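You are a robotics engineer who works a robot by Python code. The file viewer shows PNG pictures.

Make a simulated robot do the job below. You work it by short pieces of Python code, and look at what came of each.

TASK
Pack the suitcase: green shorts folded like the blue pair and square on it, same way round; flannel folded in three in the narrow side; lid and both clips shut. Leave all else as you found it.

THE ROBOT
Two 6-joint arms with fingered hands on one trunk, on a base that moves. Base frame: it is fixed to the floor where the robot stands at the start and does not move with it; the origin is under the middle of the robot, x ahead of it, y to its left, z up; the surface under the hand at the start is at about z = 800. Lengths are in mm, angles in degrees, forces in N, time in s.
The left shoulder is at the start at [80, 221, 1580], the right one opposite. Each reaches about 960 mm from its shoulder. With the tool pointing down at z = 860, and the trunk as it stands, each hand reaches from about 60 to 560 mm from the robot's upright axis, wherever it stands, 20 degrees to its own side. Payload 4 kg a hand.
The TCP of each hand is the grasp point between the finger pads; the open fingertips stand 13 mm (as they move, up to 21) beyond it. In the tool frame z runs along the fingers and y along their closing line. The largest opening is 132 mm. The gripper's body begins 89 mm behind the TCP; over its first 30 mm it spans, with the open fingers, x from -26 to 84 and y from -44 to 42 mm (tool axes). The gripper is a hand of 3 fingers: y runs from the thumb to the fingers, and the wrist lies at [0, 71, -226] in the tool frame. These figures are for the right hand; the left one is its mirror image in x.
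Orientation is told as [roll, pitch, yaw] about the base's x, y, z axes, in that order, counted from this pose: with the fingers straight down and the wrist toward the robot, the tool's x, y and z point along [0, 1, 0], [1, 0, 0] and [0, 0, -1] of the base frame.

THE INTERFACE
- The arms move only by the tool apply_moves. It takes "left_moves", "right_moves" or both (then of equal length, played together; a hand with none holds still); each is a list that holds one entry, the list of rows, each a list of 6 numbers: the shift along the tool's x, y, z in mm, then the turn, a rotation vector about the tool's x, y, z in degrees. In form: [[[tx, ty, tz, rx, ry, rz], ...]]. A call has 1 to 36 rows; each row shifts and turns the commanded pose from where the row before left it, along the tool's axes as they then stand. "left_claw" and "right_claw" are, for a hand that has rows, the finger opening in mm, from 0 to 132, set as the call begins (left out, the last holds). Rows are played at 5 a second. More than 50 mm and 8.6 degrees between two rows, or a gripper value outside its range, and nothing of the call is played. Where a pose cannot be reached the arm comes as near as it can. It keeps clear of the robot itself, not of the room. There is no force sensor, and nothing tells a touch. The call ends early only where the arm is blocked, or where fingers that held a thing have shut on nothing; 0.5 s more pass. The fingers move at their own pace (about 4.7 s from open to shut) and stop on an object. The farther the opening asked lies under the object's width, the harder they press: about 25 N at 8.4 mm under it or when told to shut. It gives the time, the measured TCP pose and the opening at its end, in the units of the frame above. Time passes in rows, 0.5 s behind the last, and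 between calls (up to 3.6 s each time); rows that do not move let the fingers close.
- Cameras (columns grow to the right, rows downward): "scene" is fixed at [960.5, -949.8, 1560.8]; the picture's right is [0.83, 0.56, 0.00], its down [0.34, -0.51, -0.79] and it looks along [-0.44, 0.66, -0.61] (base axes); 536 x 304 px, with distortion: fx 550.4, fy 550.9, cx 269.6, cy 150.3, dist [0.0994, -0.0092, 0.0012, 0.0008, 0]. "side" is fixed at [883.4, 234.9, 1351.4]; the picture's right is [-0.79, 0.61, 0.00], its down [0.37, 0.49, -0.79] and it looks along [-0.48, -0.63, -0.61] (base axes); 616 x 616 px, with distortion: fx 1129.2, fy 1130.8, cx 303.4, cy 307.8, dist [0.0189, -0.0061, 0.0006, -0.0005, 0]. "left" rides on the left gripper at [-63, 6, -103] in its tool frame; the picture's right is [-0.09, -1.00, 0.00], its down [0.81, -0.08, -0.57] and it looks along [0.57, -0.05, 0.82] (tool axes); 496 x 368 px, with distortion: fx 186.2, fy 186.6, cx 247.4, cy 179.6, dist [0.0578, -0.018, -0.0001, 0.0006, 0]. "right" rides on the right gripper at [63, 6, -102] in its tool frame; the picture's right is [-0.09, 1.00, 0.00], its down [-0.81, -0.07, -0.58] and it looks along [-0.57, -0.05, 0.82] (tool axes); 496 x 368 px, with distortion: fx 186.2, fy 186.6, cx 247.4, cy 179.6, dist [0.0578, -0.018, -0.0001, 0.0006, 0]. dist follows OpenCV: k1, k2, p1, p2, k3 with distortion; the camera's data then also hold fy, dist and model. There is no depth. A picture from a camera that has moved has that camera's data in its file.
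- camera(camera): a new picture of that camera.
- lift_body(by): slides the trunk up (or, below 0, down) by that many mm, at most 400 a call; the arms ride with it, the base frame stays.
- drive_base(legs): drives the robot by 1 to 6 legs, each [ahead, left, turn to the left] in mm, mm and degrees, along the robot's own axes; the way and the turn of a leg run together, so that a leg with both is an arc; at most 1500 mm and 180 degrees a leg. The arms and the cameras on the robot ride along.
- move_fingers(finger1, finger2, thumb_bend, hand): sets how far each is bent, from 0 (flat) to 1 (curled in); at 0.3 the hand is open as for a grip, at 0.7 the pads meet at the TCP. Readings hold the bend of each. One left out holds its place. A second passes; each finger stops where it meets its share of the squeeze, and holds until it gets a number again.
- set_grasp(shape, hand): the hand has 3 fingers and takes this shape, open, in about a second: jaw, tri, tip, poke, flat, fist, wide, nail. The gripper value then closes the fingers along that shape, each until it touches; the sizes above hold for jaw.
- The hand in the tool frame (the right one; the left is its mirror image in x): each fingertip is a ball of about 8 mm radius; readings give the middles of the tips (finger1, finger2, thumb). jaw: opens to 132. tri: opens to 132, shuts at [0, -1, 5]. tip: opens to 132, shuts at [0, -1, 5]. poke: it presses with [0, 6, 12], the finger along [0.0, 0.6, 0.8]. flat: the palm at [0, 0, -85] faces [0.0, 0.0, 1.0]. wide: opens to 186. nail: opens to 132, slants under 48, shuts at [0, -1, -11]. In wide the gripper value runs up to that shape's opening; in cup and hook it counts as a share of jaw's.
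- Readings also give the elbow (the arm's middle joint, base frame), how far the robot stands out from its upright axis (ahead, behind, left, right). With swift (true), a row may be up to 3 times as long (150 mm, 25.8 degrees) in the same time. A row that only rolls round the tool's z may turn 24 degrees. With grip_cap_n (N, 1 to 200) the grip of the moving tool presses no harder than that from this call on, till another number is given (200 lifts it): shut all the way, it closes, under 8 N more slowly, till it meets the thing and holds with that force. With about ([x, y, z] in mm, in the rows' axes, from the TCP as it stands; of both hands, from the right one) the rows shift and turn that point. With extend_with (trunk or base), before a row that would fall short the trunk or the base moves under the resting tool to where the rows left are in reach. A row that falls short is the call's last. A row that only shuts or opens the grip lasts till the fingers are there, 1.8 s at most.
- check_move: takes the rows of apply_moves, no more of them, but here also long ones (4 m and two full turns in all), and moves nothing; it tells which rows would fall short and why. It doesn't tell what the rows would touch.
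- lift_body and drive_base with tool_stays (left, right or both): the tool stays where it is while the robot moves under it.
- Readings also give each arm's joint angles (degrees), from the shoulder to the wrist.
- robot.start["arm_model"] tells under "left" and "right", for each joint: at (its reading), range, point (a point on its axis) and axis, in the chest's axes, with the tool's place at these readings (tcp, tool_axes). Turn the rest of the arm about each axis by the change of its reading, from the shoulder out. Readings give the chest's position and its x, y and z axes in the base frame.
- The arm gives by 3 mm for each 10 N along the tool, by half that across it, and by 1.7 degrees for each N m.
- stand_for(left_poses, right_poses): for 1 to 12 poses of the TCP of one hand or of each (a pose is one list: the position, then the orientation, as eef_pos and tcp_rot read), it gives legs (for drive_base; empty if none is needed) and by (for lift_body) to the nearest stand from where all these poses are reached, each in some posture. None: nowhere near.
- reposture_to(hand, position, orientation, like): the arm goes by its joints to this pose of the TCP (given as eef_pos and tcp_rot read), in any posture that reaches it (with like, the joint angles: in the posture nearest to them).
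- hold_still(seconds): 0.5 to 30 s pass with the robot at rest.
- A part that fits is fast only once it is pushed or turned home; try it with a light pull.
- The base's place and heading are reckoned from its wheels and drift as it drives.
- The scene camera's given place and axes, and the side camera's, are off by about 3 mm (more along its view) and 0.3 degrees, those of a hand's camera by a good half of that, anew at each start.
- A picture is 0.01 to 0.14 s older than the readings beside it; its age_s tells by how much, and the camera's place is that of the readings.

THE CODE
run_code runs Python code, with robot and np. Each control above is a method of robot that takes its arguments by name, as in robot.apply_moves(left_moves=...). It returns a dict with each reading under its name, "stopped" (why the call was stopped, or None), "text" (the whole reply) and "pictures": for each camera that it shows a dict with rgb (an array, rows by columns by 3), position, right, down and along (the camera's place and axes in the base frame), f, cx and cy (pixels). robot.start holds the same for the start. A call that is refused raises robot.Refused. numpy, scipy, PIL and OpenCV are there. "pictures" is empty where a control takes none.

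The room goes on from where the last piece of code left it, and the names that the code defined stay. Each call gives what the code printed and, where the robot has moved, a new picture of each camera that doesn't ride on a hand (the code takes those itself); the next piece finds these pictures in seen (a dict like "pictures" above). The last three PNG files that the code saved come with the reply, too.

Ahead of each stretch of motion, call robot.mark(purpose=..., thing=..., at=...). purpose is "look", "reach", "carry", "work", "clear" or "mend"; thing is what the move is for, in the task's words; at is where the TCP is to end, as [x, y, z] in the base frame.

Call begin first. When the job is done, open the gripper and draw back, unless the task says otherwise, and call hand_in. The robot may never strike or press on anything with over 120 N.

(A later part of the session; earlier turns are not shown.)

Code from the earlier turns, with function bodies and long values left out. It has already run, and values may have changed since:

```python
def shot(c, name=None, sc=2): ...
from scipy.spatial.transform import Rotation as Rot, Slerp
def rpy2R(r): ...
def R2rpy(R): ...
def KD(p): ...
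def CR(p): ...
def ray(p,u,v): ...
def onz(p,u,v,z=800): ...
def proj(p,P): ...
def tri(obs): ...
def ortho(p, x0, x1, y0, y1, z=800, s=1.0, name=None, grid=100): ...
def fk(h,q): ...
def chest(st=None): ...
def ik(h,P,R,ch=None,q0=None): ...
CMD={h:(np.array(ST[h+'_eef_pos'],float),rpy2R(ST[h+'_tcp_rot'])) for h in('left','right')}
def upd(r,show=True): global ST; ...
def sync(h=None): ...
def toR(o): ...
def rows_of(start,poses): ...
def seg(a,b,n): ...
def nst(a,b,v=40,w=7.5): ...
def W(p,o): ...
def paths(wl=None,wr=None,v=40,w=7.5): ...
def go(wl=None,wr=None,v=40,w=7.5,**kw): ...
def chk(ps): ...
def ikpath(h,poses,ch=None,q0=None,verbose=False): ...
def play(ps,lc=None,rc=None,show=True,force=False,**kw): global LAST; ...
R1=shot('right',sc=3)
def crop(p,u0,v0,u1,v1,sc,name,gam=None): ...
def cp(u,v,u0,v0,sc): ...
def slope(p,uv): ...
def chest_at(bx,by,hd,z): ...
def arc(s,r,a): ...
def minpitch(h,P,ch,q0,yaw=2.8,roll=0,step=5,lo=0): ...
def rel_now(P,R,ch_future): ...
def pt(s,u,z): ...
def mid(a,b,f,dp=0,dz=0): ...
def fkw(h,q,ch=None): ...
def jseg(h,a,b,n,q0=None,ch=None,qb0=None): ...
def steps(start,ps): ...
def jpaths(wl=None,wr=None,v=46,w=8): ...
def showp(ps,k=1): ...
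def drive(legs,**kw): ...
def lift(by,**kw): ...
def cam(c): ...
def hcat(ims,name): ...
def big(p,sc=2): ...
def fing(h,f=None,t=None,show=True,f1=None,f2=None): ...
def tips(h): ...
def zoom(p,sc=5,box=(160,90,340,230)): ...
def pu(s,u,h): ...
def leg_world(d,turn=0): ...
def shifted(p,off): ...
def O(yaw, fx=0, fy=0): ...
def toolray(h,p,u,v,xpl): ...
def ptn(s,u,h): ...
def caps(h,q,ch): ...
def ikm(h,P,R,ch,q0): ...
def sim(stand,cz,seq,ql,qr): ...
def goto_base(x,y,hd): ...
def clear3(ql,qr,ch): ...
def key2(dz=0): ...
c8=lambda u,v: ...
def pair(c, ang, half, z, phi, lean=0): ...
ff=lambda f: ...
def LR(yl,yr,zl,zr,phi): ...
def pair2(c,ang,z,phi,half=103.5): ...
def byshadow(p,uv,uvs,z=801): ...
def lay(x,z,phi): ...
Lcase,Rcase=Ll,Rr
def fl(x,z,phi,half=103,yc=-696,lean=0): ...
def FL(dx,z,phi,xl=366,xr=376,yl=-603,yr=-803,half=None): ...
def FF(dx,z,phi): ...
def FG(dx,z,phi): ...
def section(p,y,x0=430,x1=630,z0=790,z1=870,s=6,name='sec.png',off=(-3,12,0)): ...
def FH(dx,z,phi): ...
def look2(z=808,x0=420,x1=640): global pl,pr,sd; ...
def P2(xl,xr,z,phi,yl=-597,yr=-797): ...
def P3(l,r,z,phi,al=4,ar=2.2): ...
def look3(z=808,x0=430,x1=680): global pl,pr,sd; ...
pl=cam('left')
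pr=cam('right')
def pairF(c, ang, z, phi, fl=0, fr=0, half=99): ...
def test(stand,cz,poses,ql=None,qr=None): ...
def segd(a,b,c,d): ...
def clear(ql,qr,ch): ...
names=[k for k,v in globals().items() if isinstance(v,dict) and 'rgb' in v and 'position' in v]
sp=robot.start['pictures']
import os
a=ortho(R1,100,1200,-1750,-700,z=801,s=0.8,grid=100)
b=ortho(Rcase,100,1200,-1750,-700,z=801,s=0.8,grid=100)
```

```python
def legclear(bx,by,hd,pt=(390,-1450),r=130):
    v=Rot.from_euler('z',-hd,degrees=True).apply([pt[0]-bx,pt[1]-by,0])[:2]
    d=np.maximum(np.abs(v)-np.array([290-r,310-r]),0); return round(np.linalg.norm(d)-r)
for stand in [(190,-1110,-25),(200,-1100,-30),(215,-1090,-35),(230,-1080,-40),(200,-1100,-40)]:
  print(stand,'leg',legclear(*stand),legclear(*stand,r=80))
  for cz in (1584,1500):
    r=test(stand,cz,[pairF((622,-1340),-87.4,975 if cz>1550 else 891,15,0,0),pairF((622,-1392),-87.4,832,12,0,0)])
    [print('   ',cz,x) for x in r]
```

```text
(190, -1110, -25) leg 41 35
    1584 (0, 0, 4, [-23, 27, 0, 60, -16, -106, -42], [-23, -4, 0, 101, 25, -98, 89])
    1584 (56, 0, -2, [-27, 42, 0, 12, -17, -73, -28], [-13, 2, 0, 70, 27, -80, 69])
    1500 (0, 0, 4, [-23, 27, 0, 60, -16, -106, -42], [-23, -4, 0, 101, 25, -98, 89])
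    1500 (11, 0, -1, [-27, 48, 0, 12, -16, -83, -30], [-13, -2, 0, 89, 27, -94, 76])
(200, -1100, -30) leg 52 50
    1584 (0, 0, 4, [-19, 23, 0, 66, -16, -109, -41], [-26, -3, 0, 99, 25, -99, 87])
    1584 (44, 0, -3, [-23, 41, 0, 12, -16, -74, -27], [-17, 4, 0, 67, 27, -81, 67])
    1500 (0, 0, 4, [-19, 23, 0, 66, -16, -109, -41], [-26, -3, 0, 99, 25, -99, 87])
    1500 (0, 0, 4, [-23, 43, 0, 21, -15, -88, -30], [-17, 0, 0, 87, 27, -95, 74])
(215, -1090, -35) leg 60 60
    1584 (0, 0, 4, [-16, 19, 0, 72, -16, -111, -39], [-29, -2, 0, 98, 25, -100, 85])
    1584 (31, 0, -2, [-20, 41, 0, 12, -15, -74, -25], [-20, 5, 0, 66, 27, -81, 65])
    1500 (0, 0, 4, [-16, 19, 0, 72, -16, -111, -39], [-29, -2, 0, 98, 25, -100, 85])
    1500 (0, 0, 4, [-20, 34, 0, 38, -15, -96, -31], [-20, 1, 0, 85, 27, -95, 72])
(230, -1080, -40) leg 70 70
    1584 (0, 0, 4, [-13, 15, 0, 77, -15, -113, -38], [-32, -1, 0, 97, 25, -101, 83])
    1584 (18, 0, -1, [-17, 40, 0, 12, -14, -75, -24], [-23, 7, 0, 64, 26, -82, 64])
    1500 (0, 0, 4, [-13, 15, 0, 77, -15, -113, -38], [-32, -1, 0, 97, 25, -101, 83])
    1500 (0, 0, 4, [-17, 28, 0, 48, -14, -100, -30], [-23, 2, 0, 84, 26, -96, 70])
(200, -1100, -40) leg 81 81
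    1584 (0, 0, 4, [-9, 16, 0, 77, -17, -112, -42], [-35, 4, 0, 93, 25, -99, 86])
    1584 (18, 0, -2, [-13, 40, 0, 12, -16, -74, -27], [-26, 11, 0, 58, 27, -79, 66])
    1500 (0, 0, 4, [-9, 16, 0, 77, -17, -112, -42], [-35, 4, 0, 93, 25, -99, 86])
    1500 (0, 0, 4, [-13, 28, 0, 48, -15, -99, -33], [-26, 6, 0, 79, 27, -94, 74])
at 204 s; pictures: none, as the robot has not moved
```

```python
robot.mark(purpose='reach',thing='flannel',at=[555,-701,822])
lift(18)
wp=[P3((540,-602),(548,-800),852,2,2.4,2.4),P3((551,-602),(559,-800),840,-4,2.4,2.4),P3((551,-602),(559,-800),822,-7.5,2.4,2.4)]
ps=paths([w[0] for w in wp],[w[1] for w in wp],v=[20,12,7])
for h in ps: print(ikpath(h,ps[h])[0][:,5].round())
play(ps,lc=39,rc=39,show=False)
B=P3((535,-602.5),(543,-800.5),824,-3,2.4,2.4)
ps={'left':seg(CMD['left'],B[0],6)+[B[0]]*2,'right':seg(CMD['right'],B[1],6)+[B[1]]*2}
play(ps,lc=0,rc=0)
for h in ('left','right'): tips(h)
def look3(z=808,x0=430,x1=680):
    global sdp,pl,pr
    sdp=cam('side'); section(sdp,-583,420,590,off=(-3,12,0))
    pl=cam('left'); pr=cam('right')
    a=ortho(pl,x0,x1,-720,-520,z=z,s=3.6,grid=10); b=ortho(pr,x0,x1,-860,-660,z=z,s=3.6,grid=10)
    hcat([a,b],'o.png'); hcat([big(pl,2),big(pr,2)],'both.png')
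look3(815,430,620)
```

```text
t 205.5 stopped None base [169.0, -703.8, 2.6] chest [166.1, -704.5, 1583.8]
  left [500.1, -602.2, 857.9] [-0.1, -7.8, 2.3] w 35.0 q [-23.8, -5.6, 0.0, 82.3, 13.0, -106.2, 24.1] dcmd [0. 0. 0.]
  right [507.8, -801.7, 858.4] [0.2, -8.0, 2.5] w 34.0 q [-20.2, -7.0, 0.0, 83.9, 11.1, -106.8, 20.3] dcmd [0. 0. 0.]
[-107. -108. -109. -110. -109. -108. -107. -105.]
[-108. -109. -110. -111. -110. -110. -108. -107.]
TEXT ["left joints allow a turn about the tool's z of: [190.0, -150.0]", "right joints allow a turn about the tool's z of: [150.0, -190.0]"]
TEXT ["left joints allow a turn about the tool's z of: [200.0, -150.0]", "right joints allow a turn about the tool's z of: [150.0, -190.0]"]
t 210.0 stopped None base [169.0, -703.8, 2.6] chest [167.1, -704.5, 1583.8]
  left [534.9, -602.9, 824.8] [0.1, 2.9, 2.6] w 0.0 q [-19.6, 9.7, 0.0, 56.5, 14.0, -106.7, 19.1] dcmd [-0.1 -0.4  0.8]
  right [542.4, -800.0, 824.7] [0.1, 3.2, 2.4] w 0.0 q [-16.4, 8.6, 0.0, 57.8, 11.6, -108.0, 15.5] dcmd [-0.6  0.5  0.7]
left t 210.0 bend [0.68, 0.69, 0.69] w 0.0 tool [[-12.0, 9.9, 7.0], [12.2, 9.3, 6.6], [0.0, -13.0, 6.3]] world [[545.0, -614.4, 817.3], [543.3, -590.3, 817.8], [521.6, -603.5, 819.2]] dcmd [-0.1 -0.4  0.8]
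right t 210.0 bend [0.71, 0.7, 0.7] w 0.0 tool [[11.4, 5.4, 4.8], [-12.2, 7.2, 5.5], [-0.6, -10.9, 4.8]] world [[547.0, -788.4, 819.6], [549.8, -811.9, 818.8], [531.3, -801.1, 820.5]] dcmd [-0.6  0.5  0.7]
at 210 s; pictures: scene, side, sec.png, o.png, both.png
```

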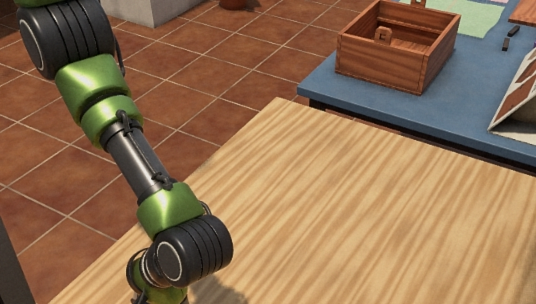

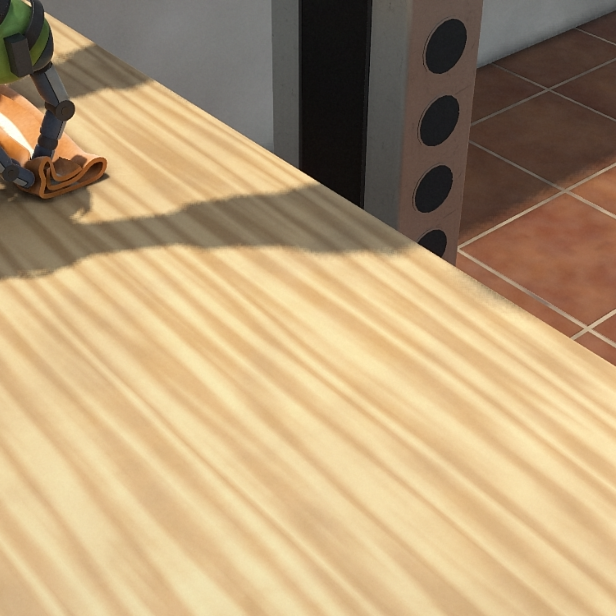

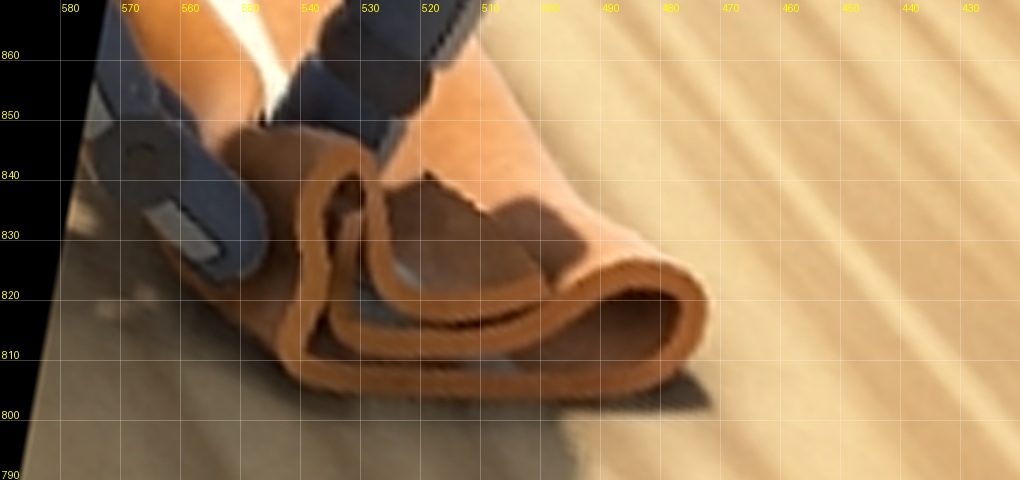

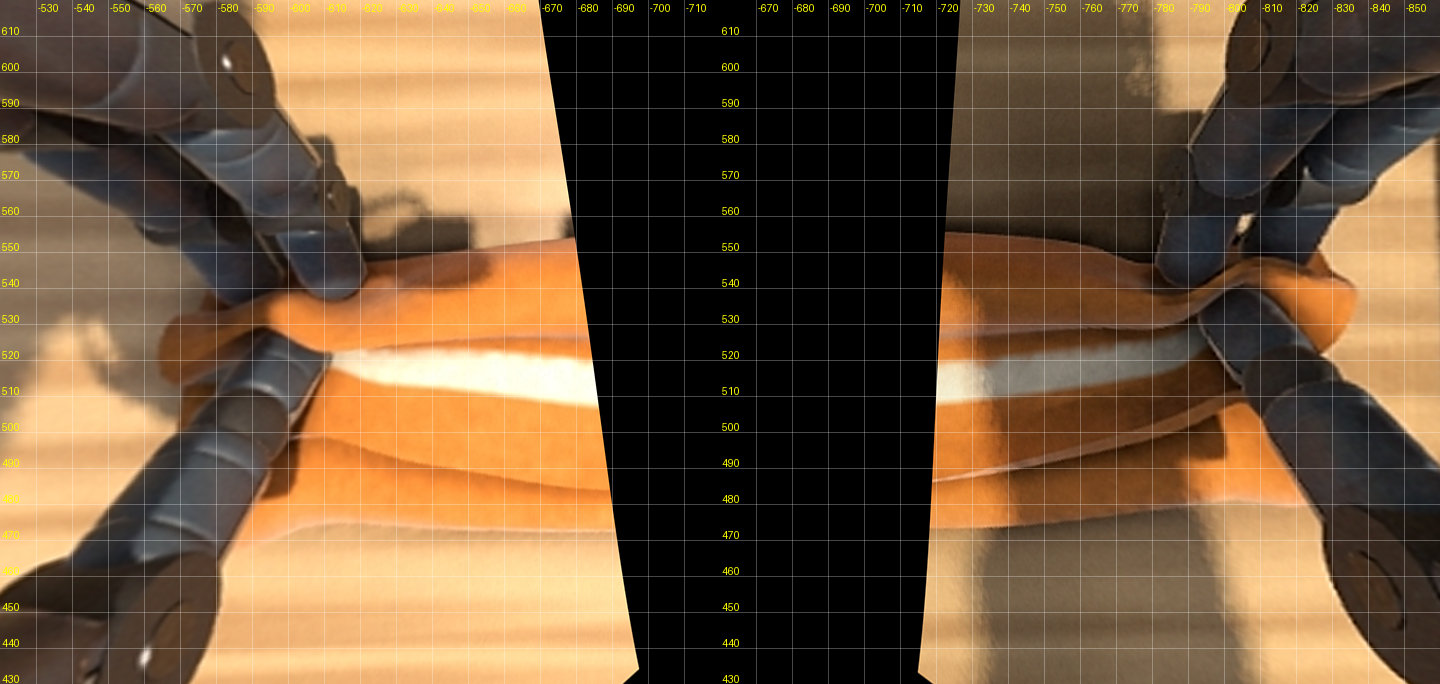

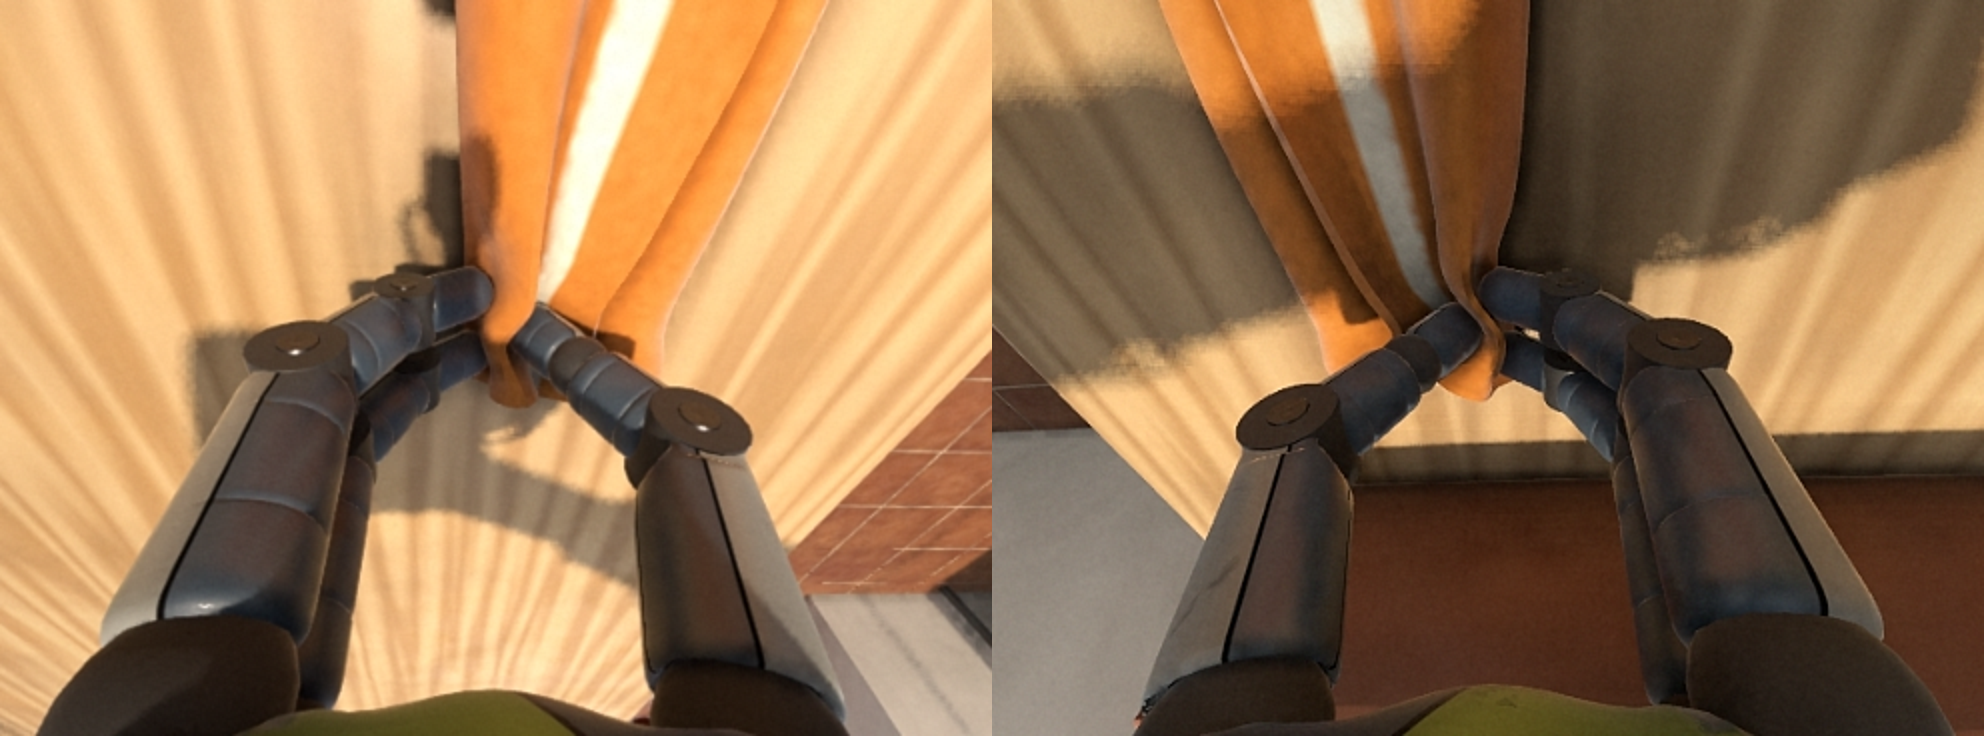

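```python
def pairpath(keys,v=30,w=7):
    # keys: list of (cx,cy,yaw,z,phi,half); interpolates the pair rigidly
    out={'left':[],'right':[]}
    for a,b in zip(keys[:-1],keys[1:]):
        a=np.array(a,float);b=np.array(b,float); vv=v if np.isscalar(v) else v[keys.index(tuple(a)) if False else len(out.get('_',[]))]
        A=pairF(a[:2],a[2],a[3],a[4],half=a[5]);B=pairF(b[:2],b[2],b[3],b[4],half=b[5])
        n=max(nst(A[0],B[0],vv,w),nst(A[1],B[1],vv,w))
        for k in range(1,n+1):
            c=a+(b-a)*k/n; L,R=pairF(c[:2],c[2],c[3],c[4],half=c[5]); out['left'].append(L); out['right'].append(R)
        out.setdefault('_',[]).append(0)
    out.pop('_'); return out
keys=[(539,-701.5,2.3,824,-3,99),(532,-701.5,2.3,850,4,99),(520,-700,0,905,16,99),(540,-670,-18,955,24,99),(566,-626,-37.4,985,25,99)]
ps=pairpath(keys,v=[9,20,30,30])
for h in ps:
    q,e=ikpath(h,ps[h]); print(h,q[:,5].round(),e.round(1).max())
chk(ps)
```

```text
left [-107. -108. -108. -108. -108. -107. -109. -109. -109. -110. -111. -111.] 0.0
right [-108. -109. -109. -109. -108. -107. -105. -104. -102. -101. -101. -100.] 0.0
every row is in reach
left fingertips at the last pose, as now bent (base frame): [[627.0, -564.0, 983.0], [641.0, -545.0, 983.0], [618.0, -542.0, 975.0]]
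right fingertips at the last pose, as now bent (base frame): [[518.0, -699.0, 983.0], [504.0, -718.0, 983.0], [498.0, -699.0, 976.0]]
at 210 s; pictures: scene, side
```

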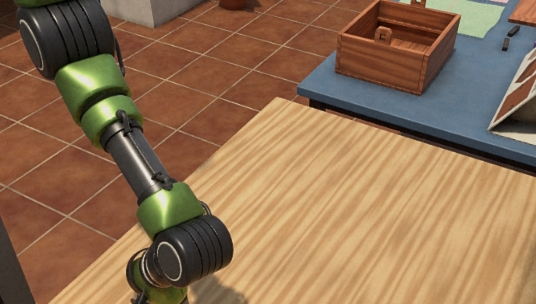

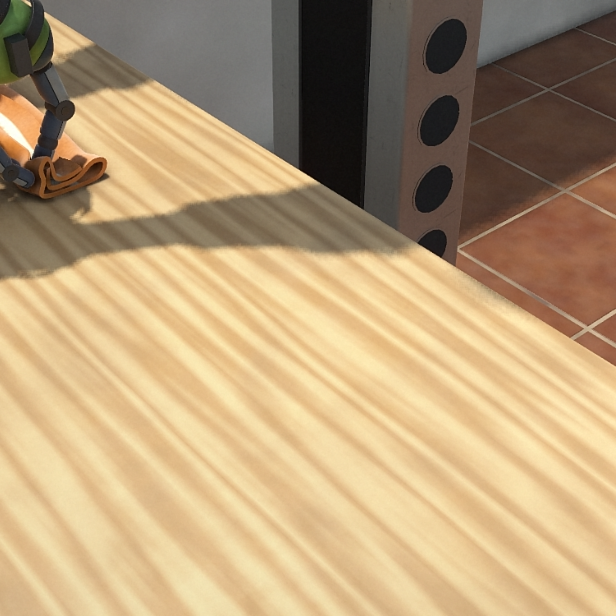

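```python
robot.mark(purpose='carry',thing='flannel',at=[622,-1390,832])
play(ps)
for h in ('left','right'): tips(h)
pl=cam('left'); pr=cam('right'); hcat([big(pl,2),big(pr,2)],'both.png')
sdp=cam('side'); crop(sdp,0,0,200,200,4,'sd.png')
sc=cam('scene'); crop(sc,0,150,260,304,4,'sc.png')
```

```text
TEXT ["left joints allow a turn about the tool's z of: [130.0, -20.0]", "right joints allow a turn about the tool's z of: [80.0, -20.0]"]
t 213.7 stopped None base [169.0, -703.8, 2.6] chest [166.2, -703.9, 1583.8]
  left [626.2, -547.2, 985.7] [0.3, -24.9, -37.5] w 0.0 q [-10.0, -2.2, 0.0, 100.7, -8.3, -111.3, -31.7] dcmd [0.1 0.2 0.7]
  right [505.1, -703.3, 985.3] [-0.1, -25.0, -37.3] w 0.0 q [-44.1, -8.2, 0.0, 106.7, 15.0, -99.8, 86.2] dcmd [-0.8  1.3  0.3]
left t 213.7 bend [0.7, 0.7, 0.72] w 0.0 tool [[-11.5, 7.9, 5.7], [11.6, 8.4, 5.4], [-0.2, -8.6, 3.1]] world [[626.8, -562.1, 983.8], [641.1, -544.0, 984.4], [620.9, -543.4, 979.3]] dcmd [0.1 0.2 0.7]
right t 213.7 bend [0.71, 0.7, 0.7] w 0.0 tool [[11.4, 5.4, 4.8], [-11.6, 7.8, 6.5], [-0.1, -10.3, 4.5]] world [[517.5, -698.4, 983.2], [505.9, -718.5, 982.7], [499.1, -698.9, 976.9]] dcmd [-0.8  1.3  0.3]
at 214 s; pictures: scene, side, both.png, sd.png, sc.png
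```

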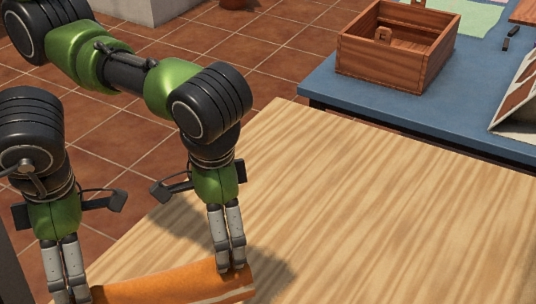

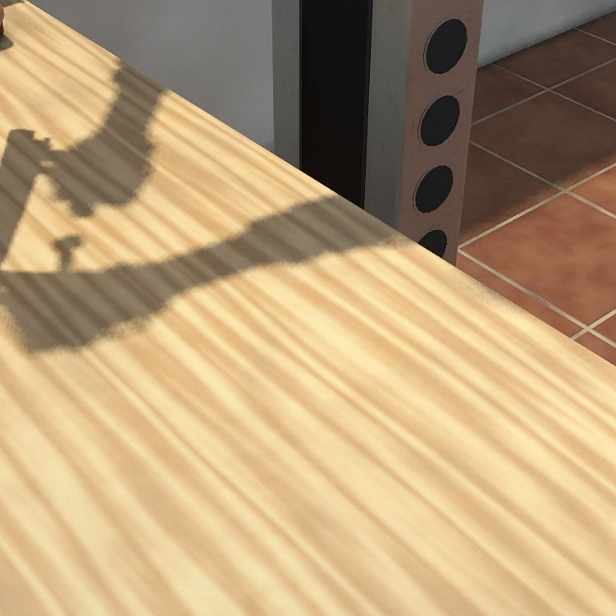

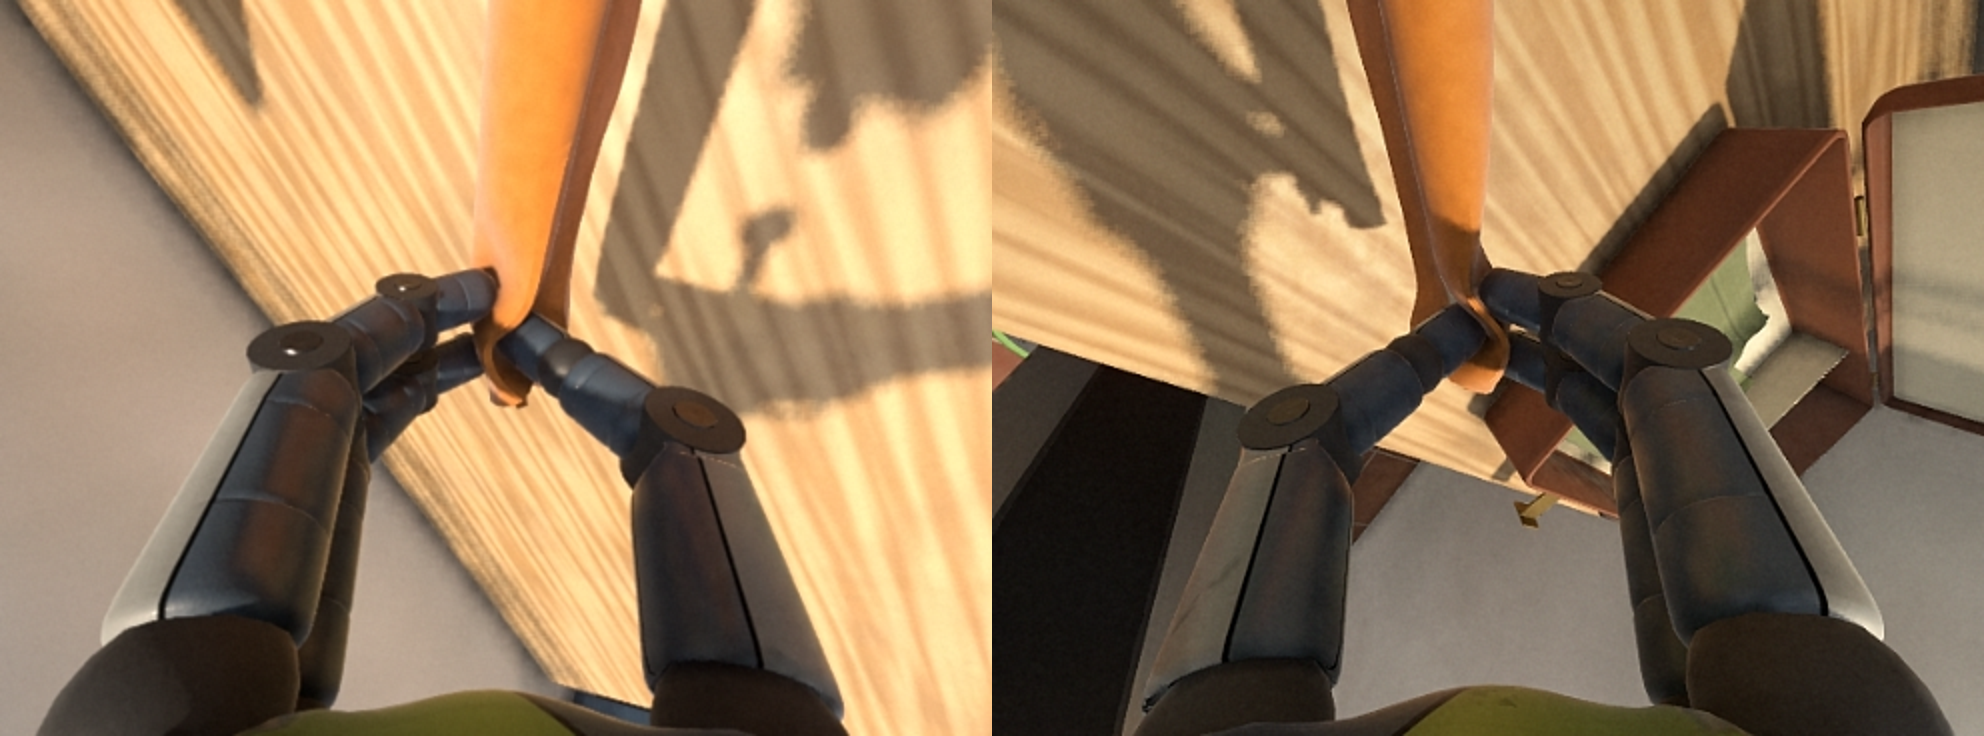

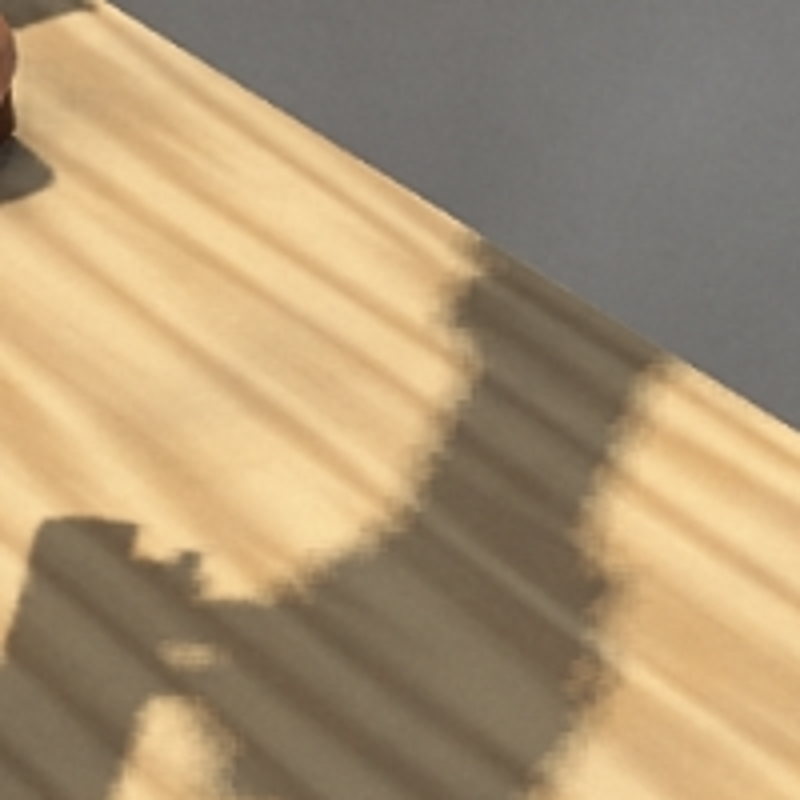

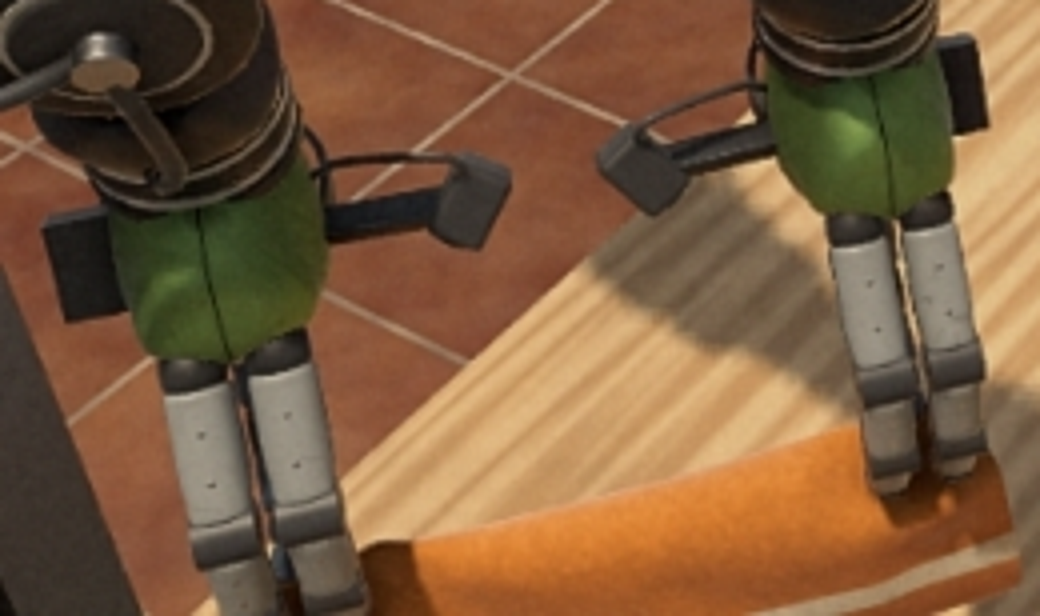

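```python
Rmid=pr
leg=goto_base(198,-1100,-40); print(leg)
drive([leg])
pl=cam('left'); pr=cam('right'); hcat([big(pl,2),big(pr,2)],'both.png')
Lh1,Rh1=pl,pr
a=ortho(pl,350,900,-1600,-1000,z=890,s=1.4,grid=50); b=ortho(pr,350,900,-1600,-1000,z=890,s=1.4,grid=50)
hcat([a,b],'o.png')
```

```text
[158.11279580393582, -374.554879790791, -42.6]
t 217.7 stopped None base [192.2, -1092.9, -40.1] chest [193.2, -1093.4, 1583.8]
  left [637.7, -1288.4, 985.3] [0.1, -25.1, -79.7] w 0.0 q [-9.9, -2.3, 0.0, 100.7, -8.0, -111.2, -31.6] dcmd [0. 0. 0.]
  right [443.6, -1321.9, 985.4] [-0.1, -25.1, -79.7] w 0.0 q [-44.2, -8.2, 0.0, 106.7, 15.0, -99.8, 86.2] dcmd [0. 0. 0.]
['stands out: [500.0, 290.0, 300.0, 320.0]']
at 218 s; pictures: scene, side, both.png, o.png
```

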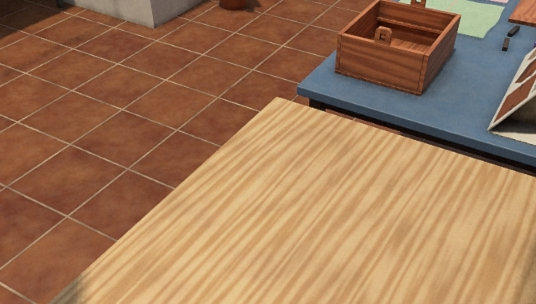

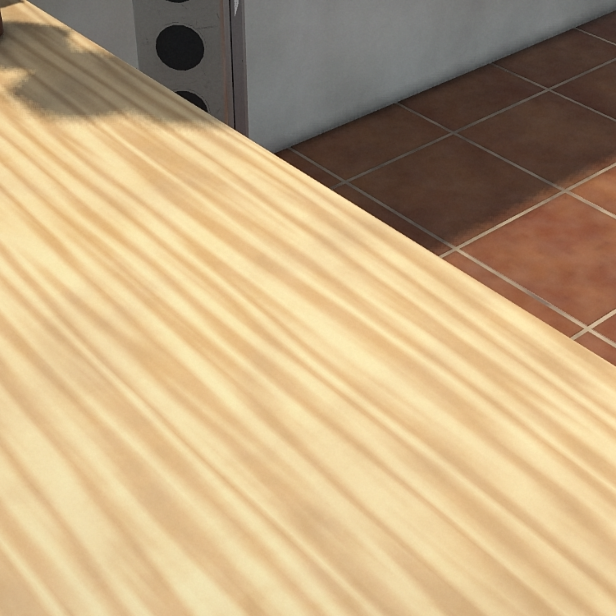

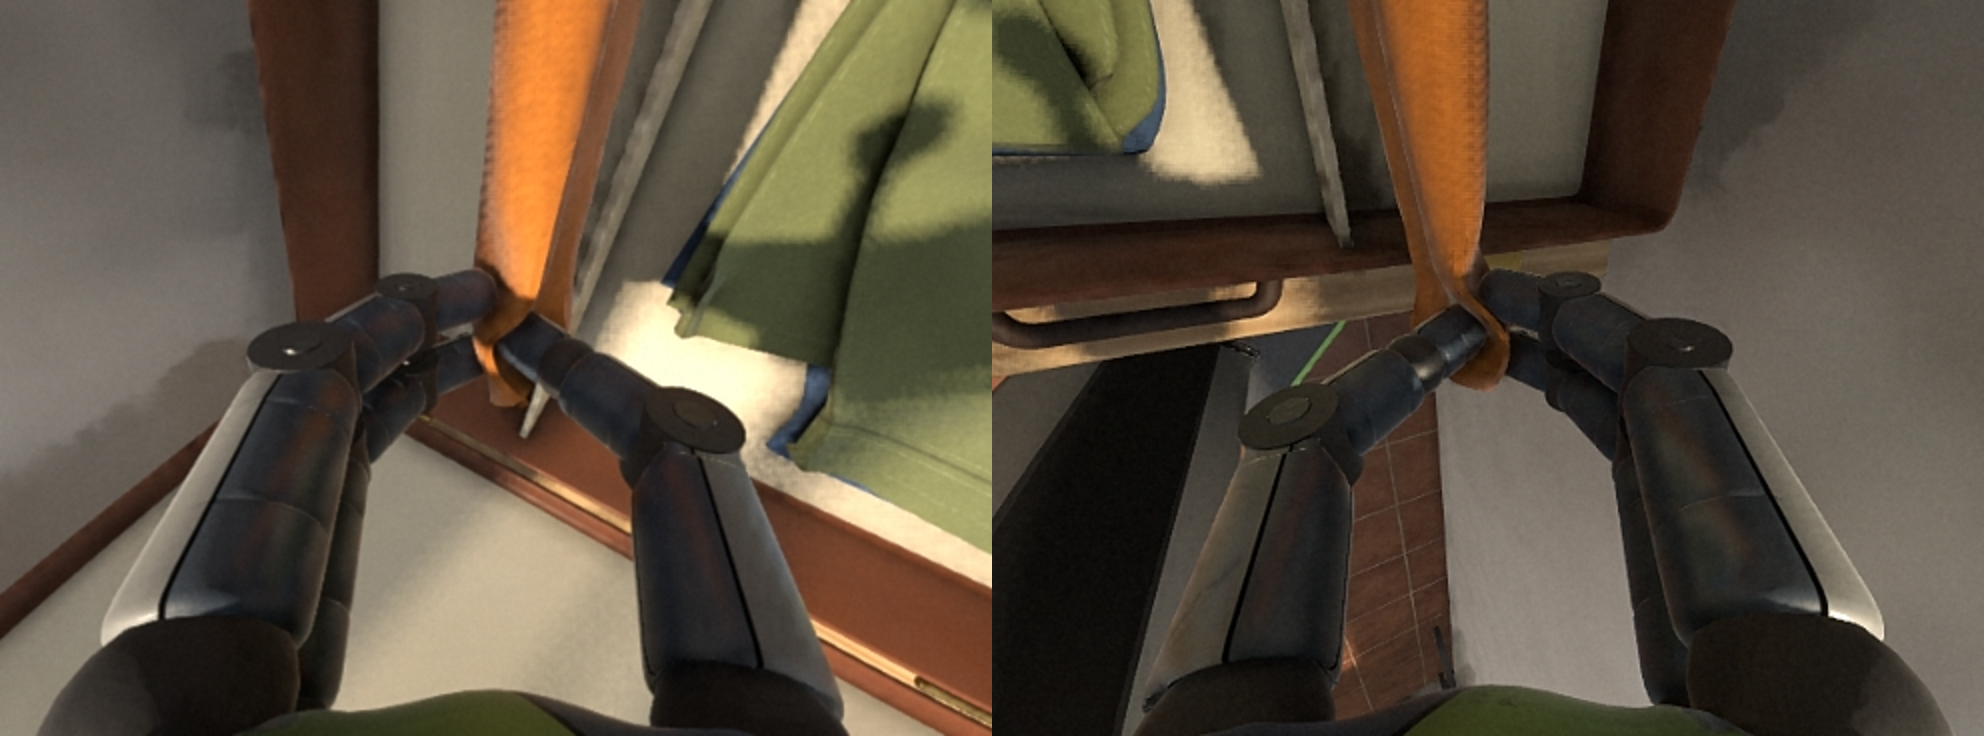

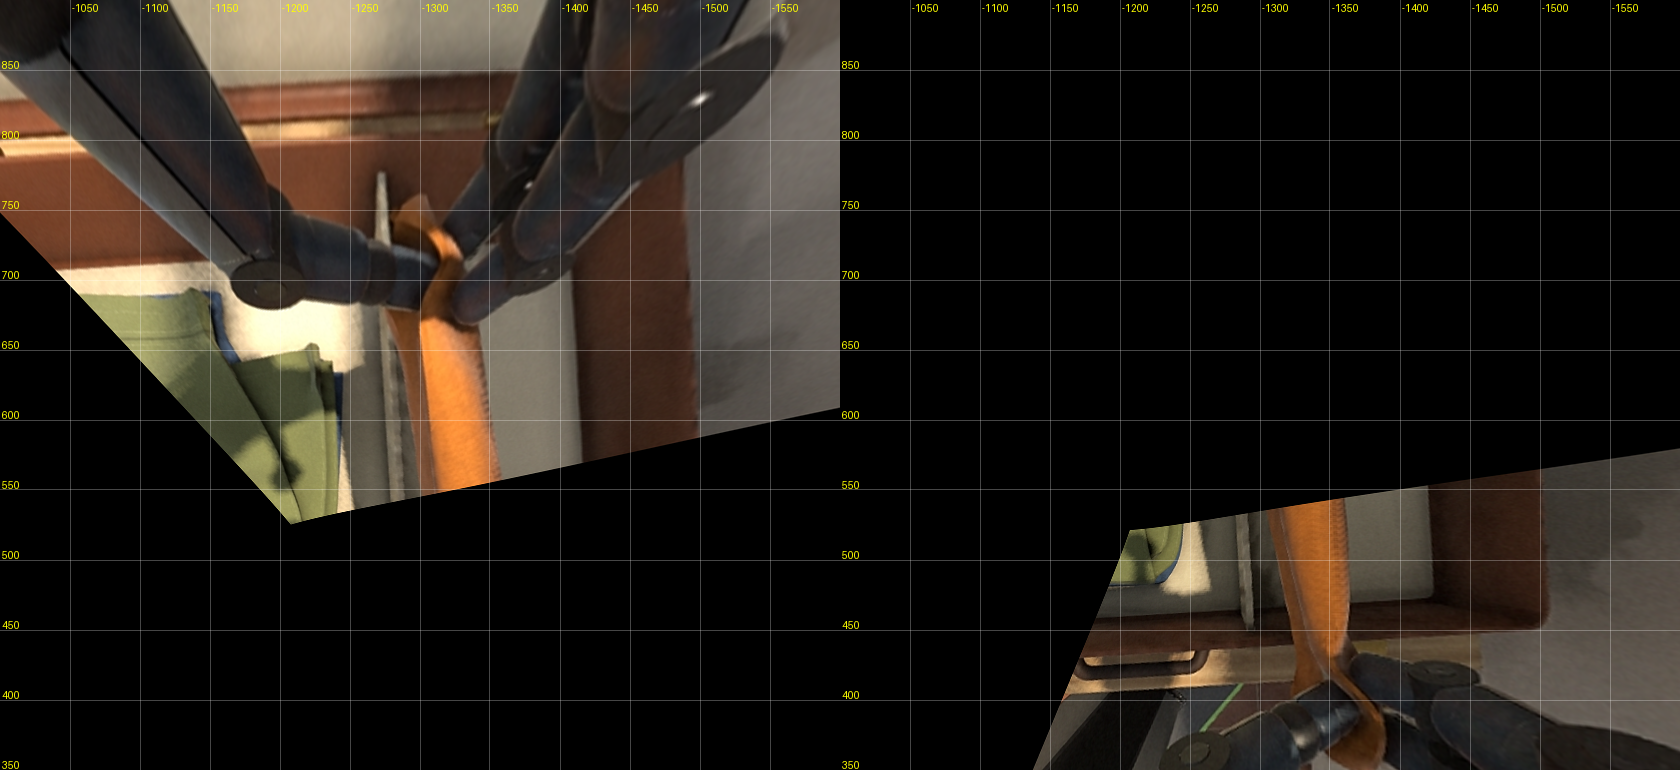

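```python
c=(CMD['left'][0]+CMD['right'][0])/2; hf=np.linalg.norm(CMD['left'][0]-CMD['right'][0])/2; print(c,hf)
keys=[(c[0],c[1],-79.9,985,25,hf),(626,-1354,-87.4,975,17,99)]
ps=pairpath(keys,v=[22])
for h in ps:
    q,e=ikpath(h,ps[h]); print(h,q[:,5].round(),e.round(1).max())
play(ps)
Lh2=pl=cam('left'); Rh2=pr=cam('right'); hcat([big(pl,2),big(pr,2)],'both.png')
a=ortho(pl,350,900,-1600,-1100,z=808,s=1.6,grid=50); b=ortho(pr,350,900,-1600,-1100,z=808,s=1.6,grid=50)
hcat([a,b],'o.png')
a=ortho(pl,350,900,-1600,-1100,z=890,s=1.6,grid=50); b=ortho(pr,350,900,-1600,-1100,z=890,s=1.6,grid=50)
hcat([a,b],'o2.png')
```

```text
[  540.65 -1305.15   985.35] 98.48485924242367
left [-112. -112. -111. -110. -109.] 0.0
right [-100. -100. -100.  -99.  -99.] 0.0
TEXT ["left joints allow a turn about the tool's z of: [130.0, -20.0]", "right joints allow a turn about the tool's z of: [80.0, -30.0]"]
t 219.6 stopped None base [192.2, -1092.8, -40.1] chest [193.8, -1094.5, 1583.8]
  left [724.3, -1349.2, 975.6] [0.2, -17.0, -87.6] w 0.0 q [-8.7, 18.3, 0.0, 73.7, -15.2, -109.4, -41.6] dcmd [-0.6  0.3  0.6]
  right [527.0, -1358.7, 975.5] [0.0, -17.1, -87.5] w 0.0 q [-33.9, 5.4, 0.0, 90.7, 22.9, -98.9, 84.2] dcmd [-0.1 -0.2  0.5]
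at 220 s; pictures: scene, side, both.png, o.png, o2.png
```

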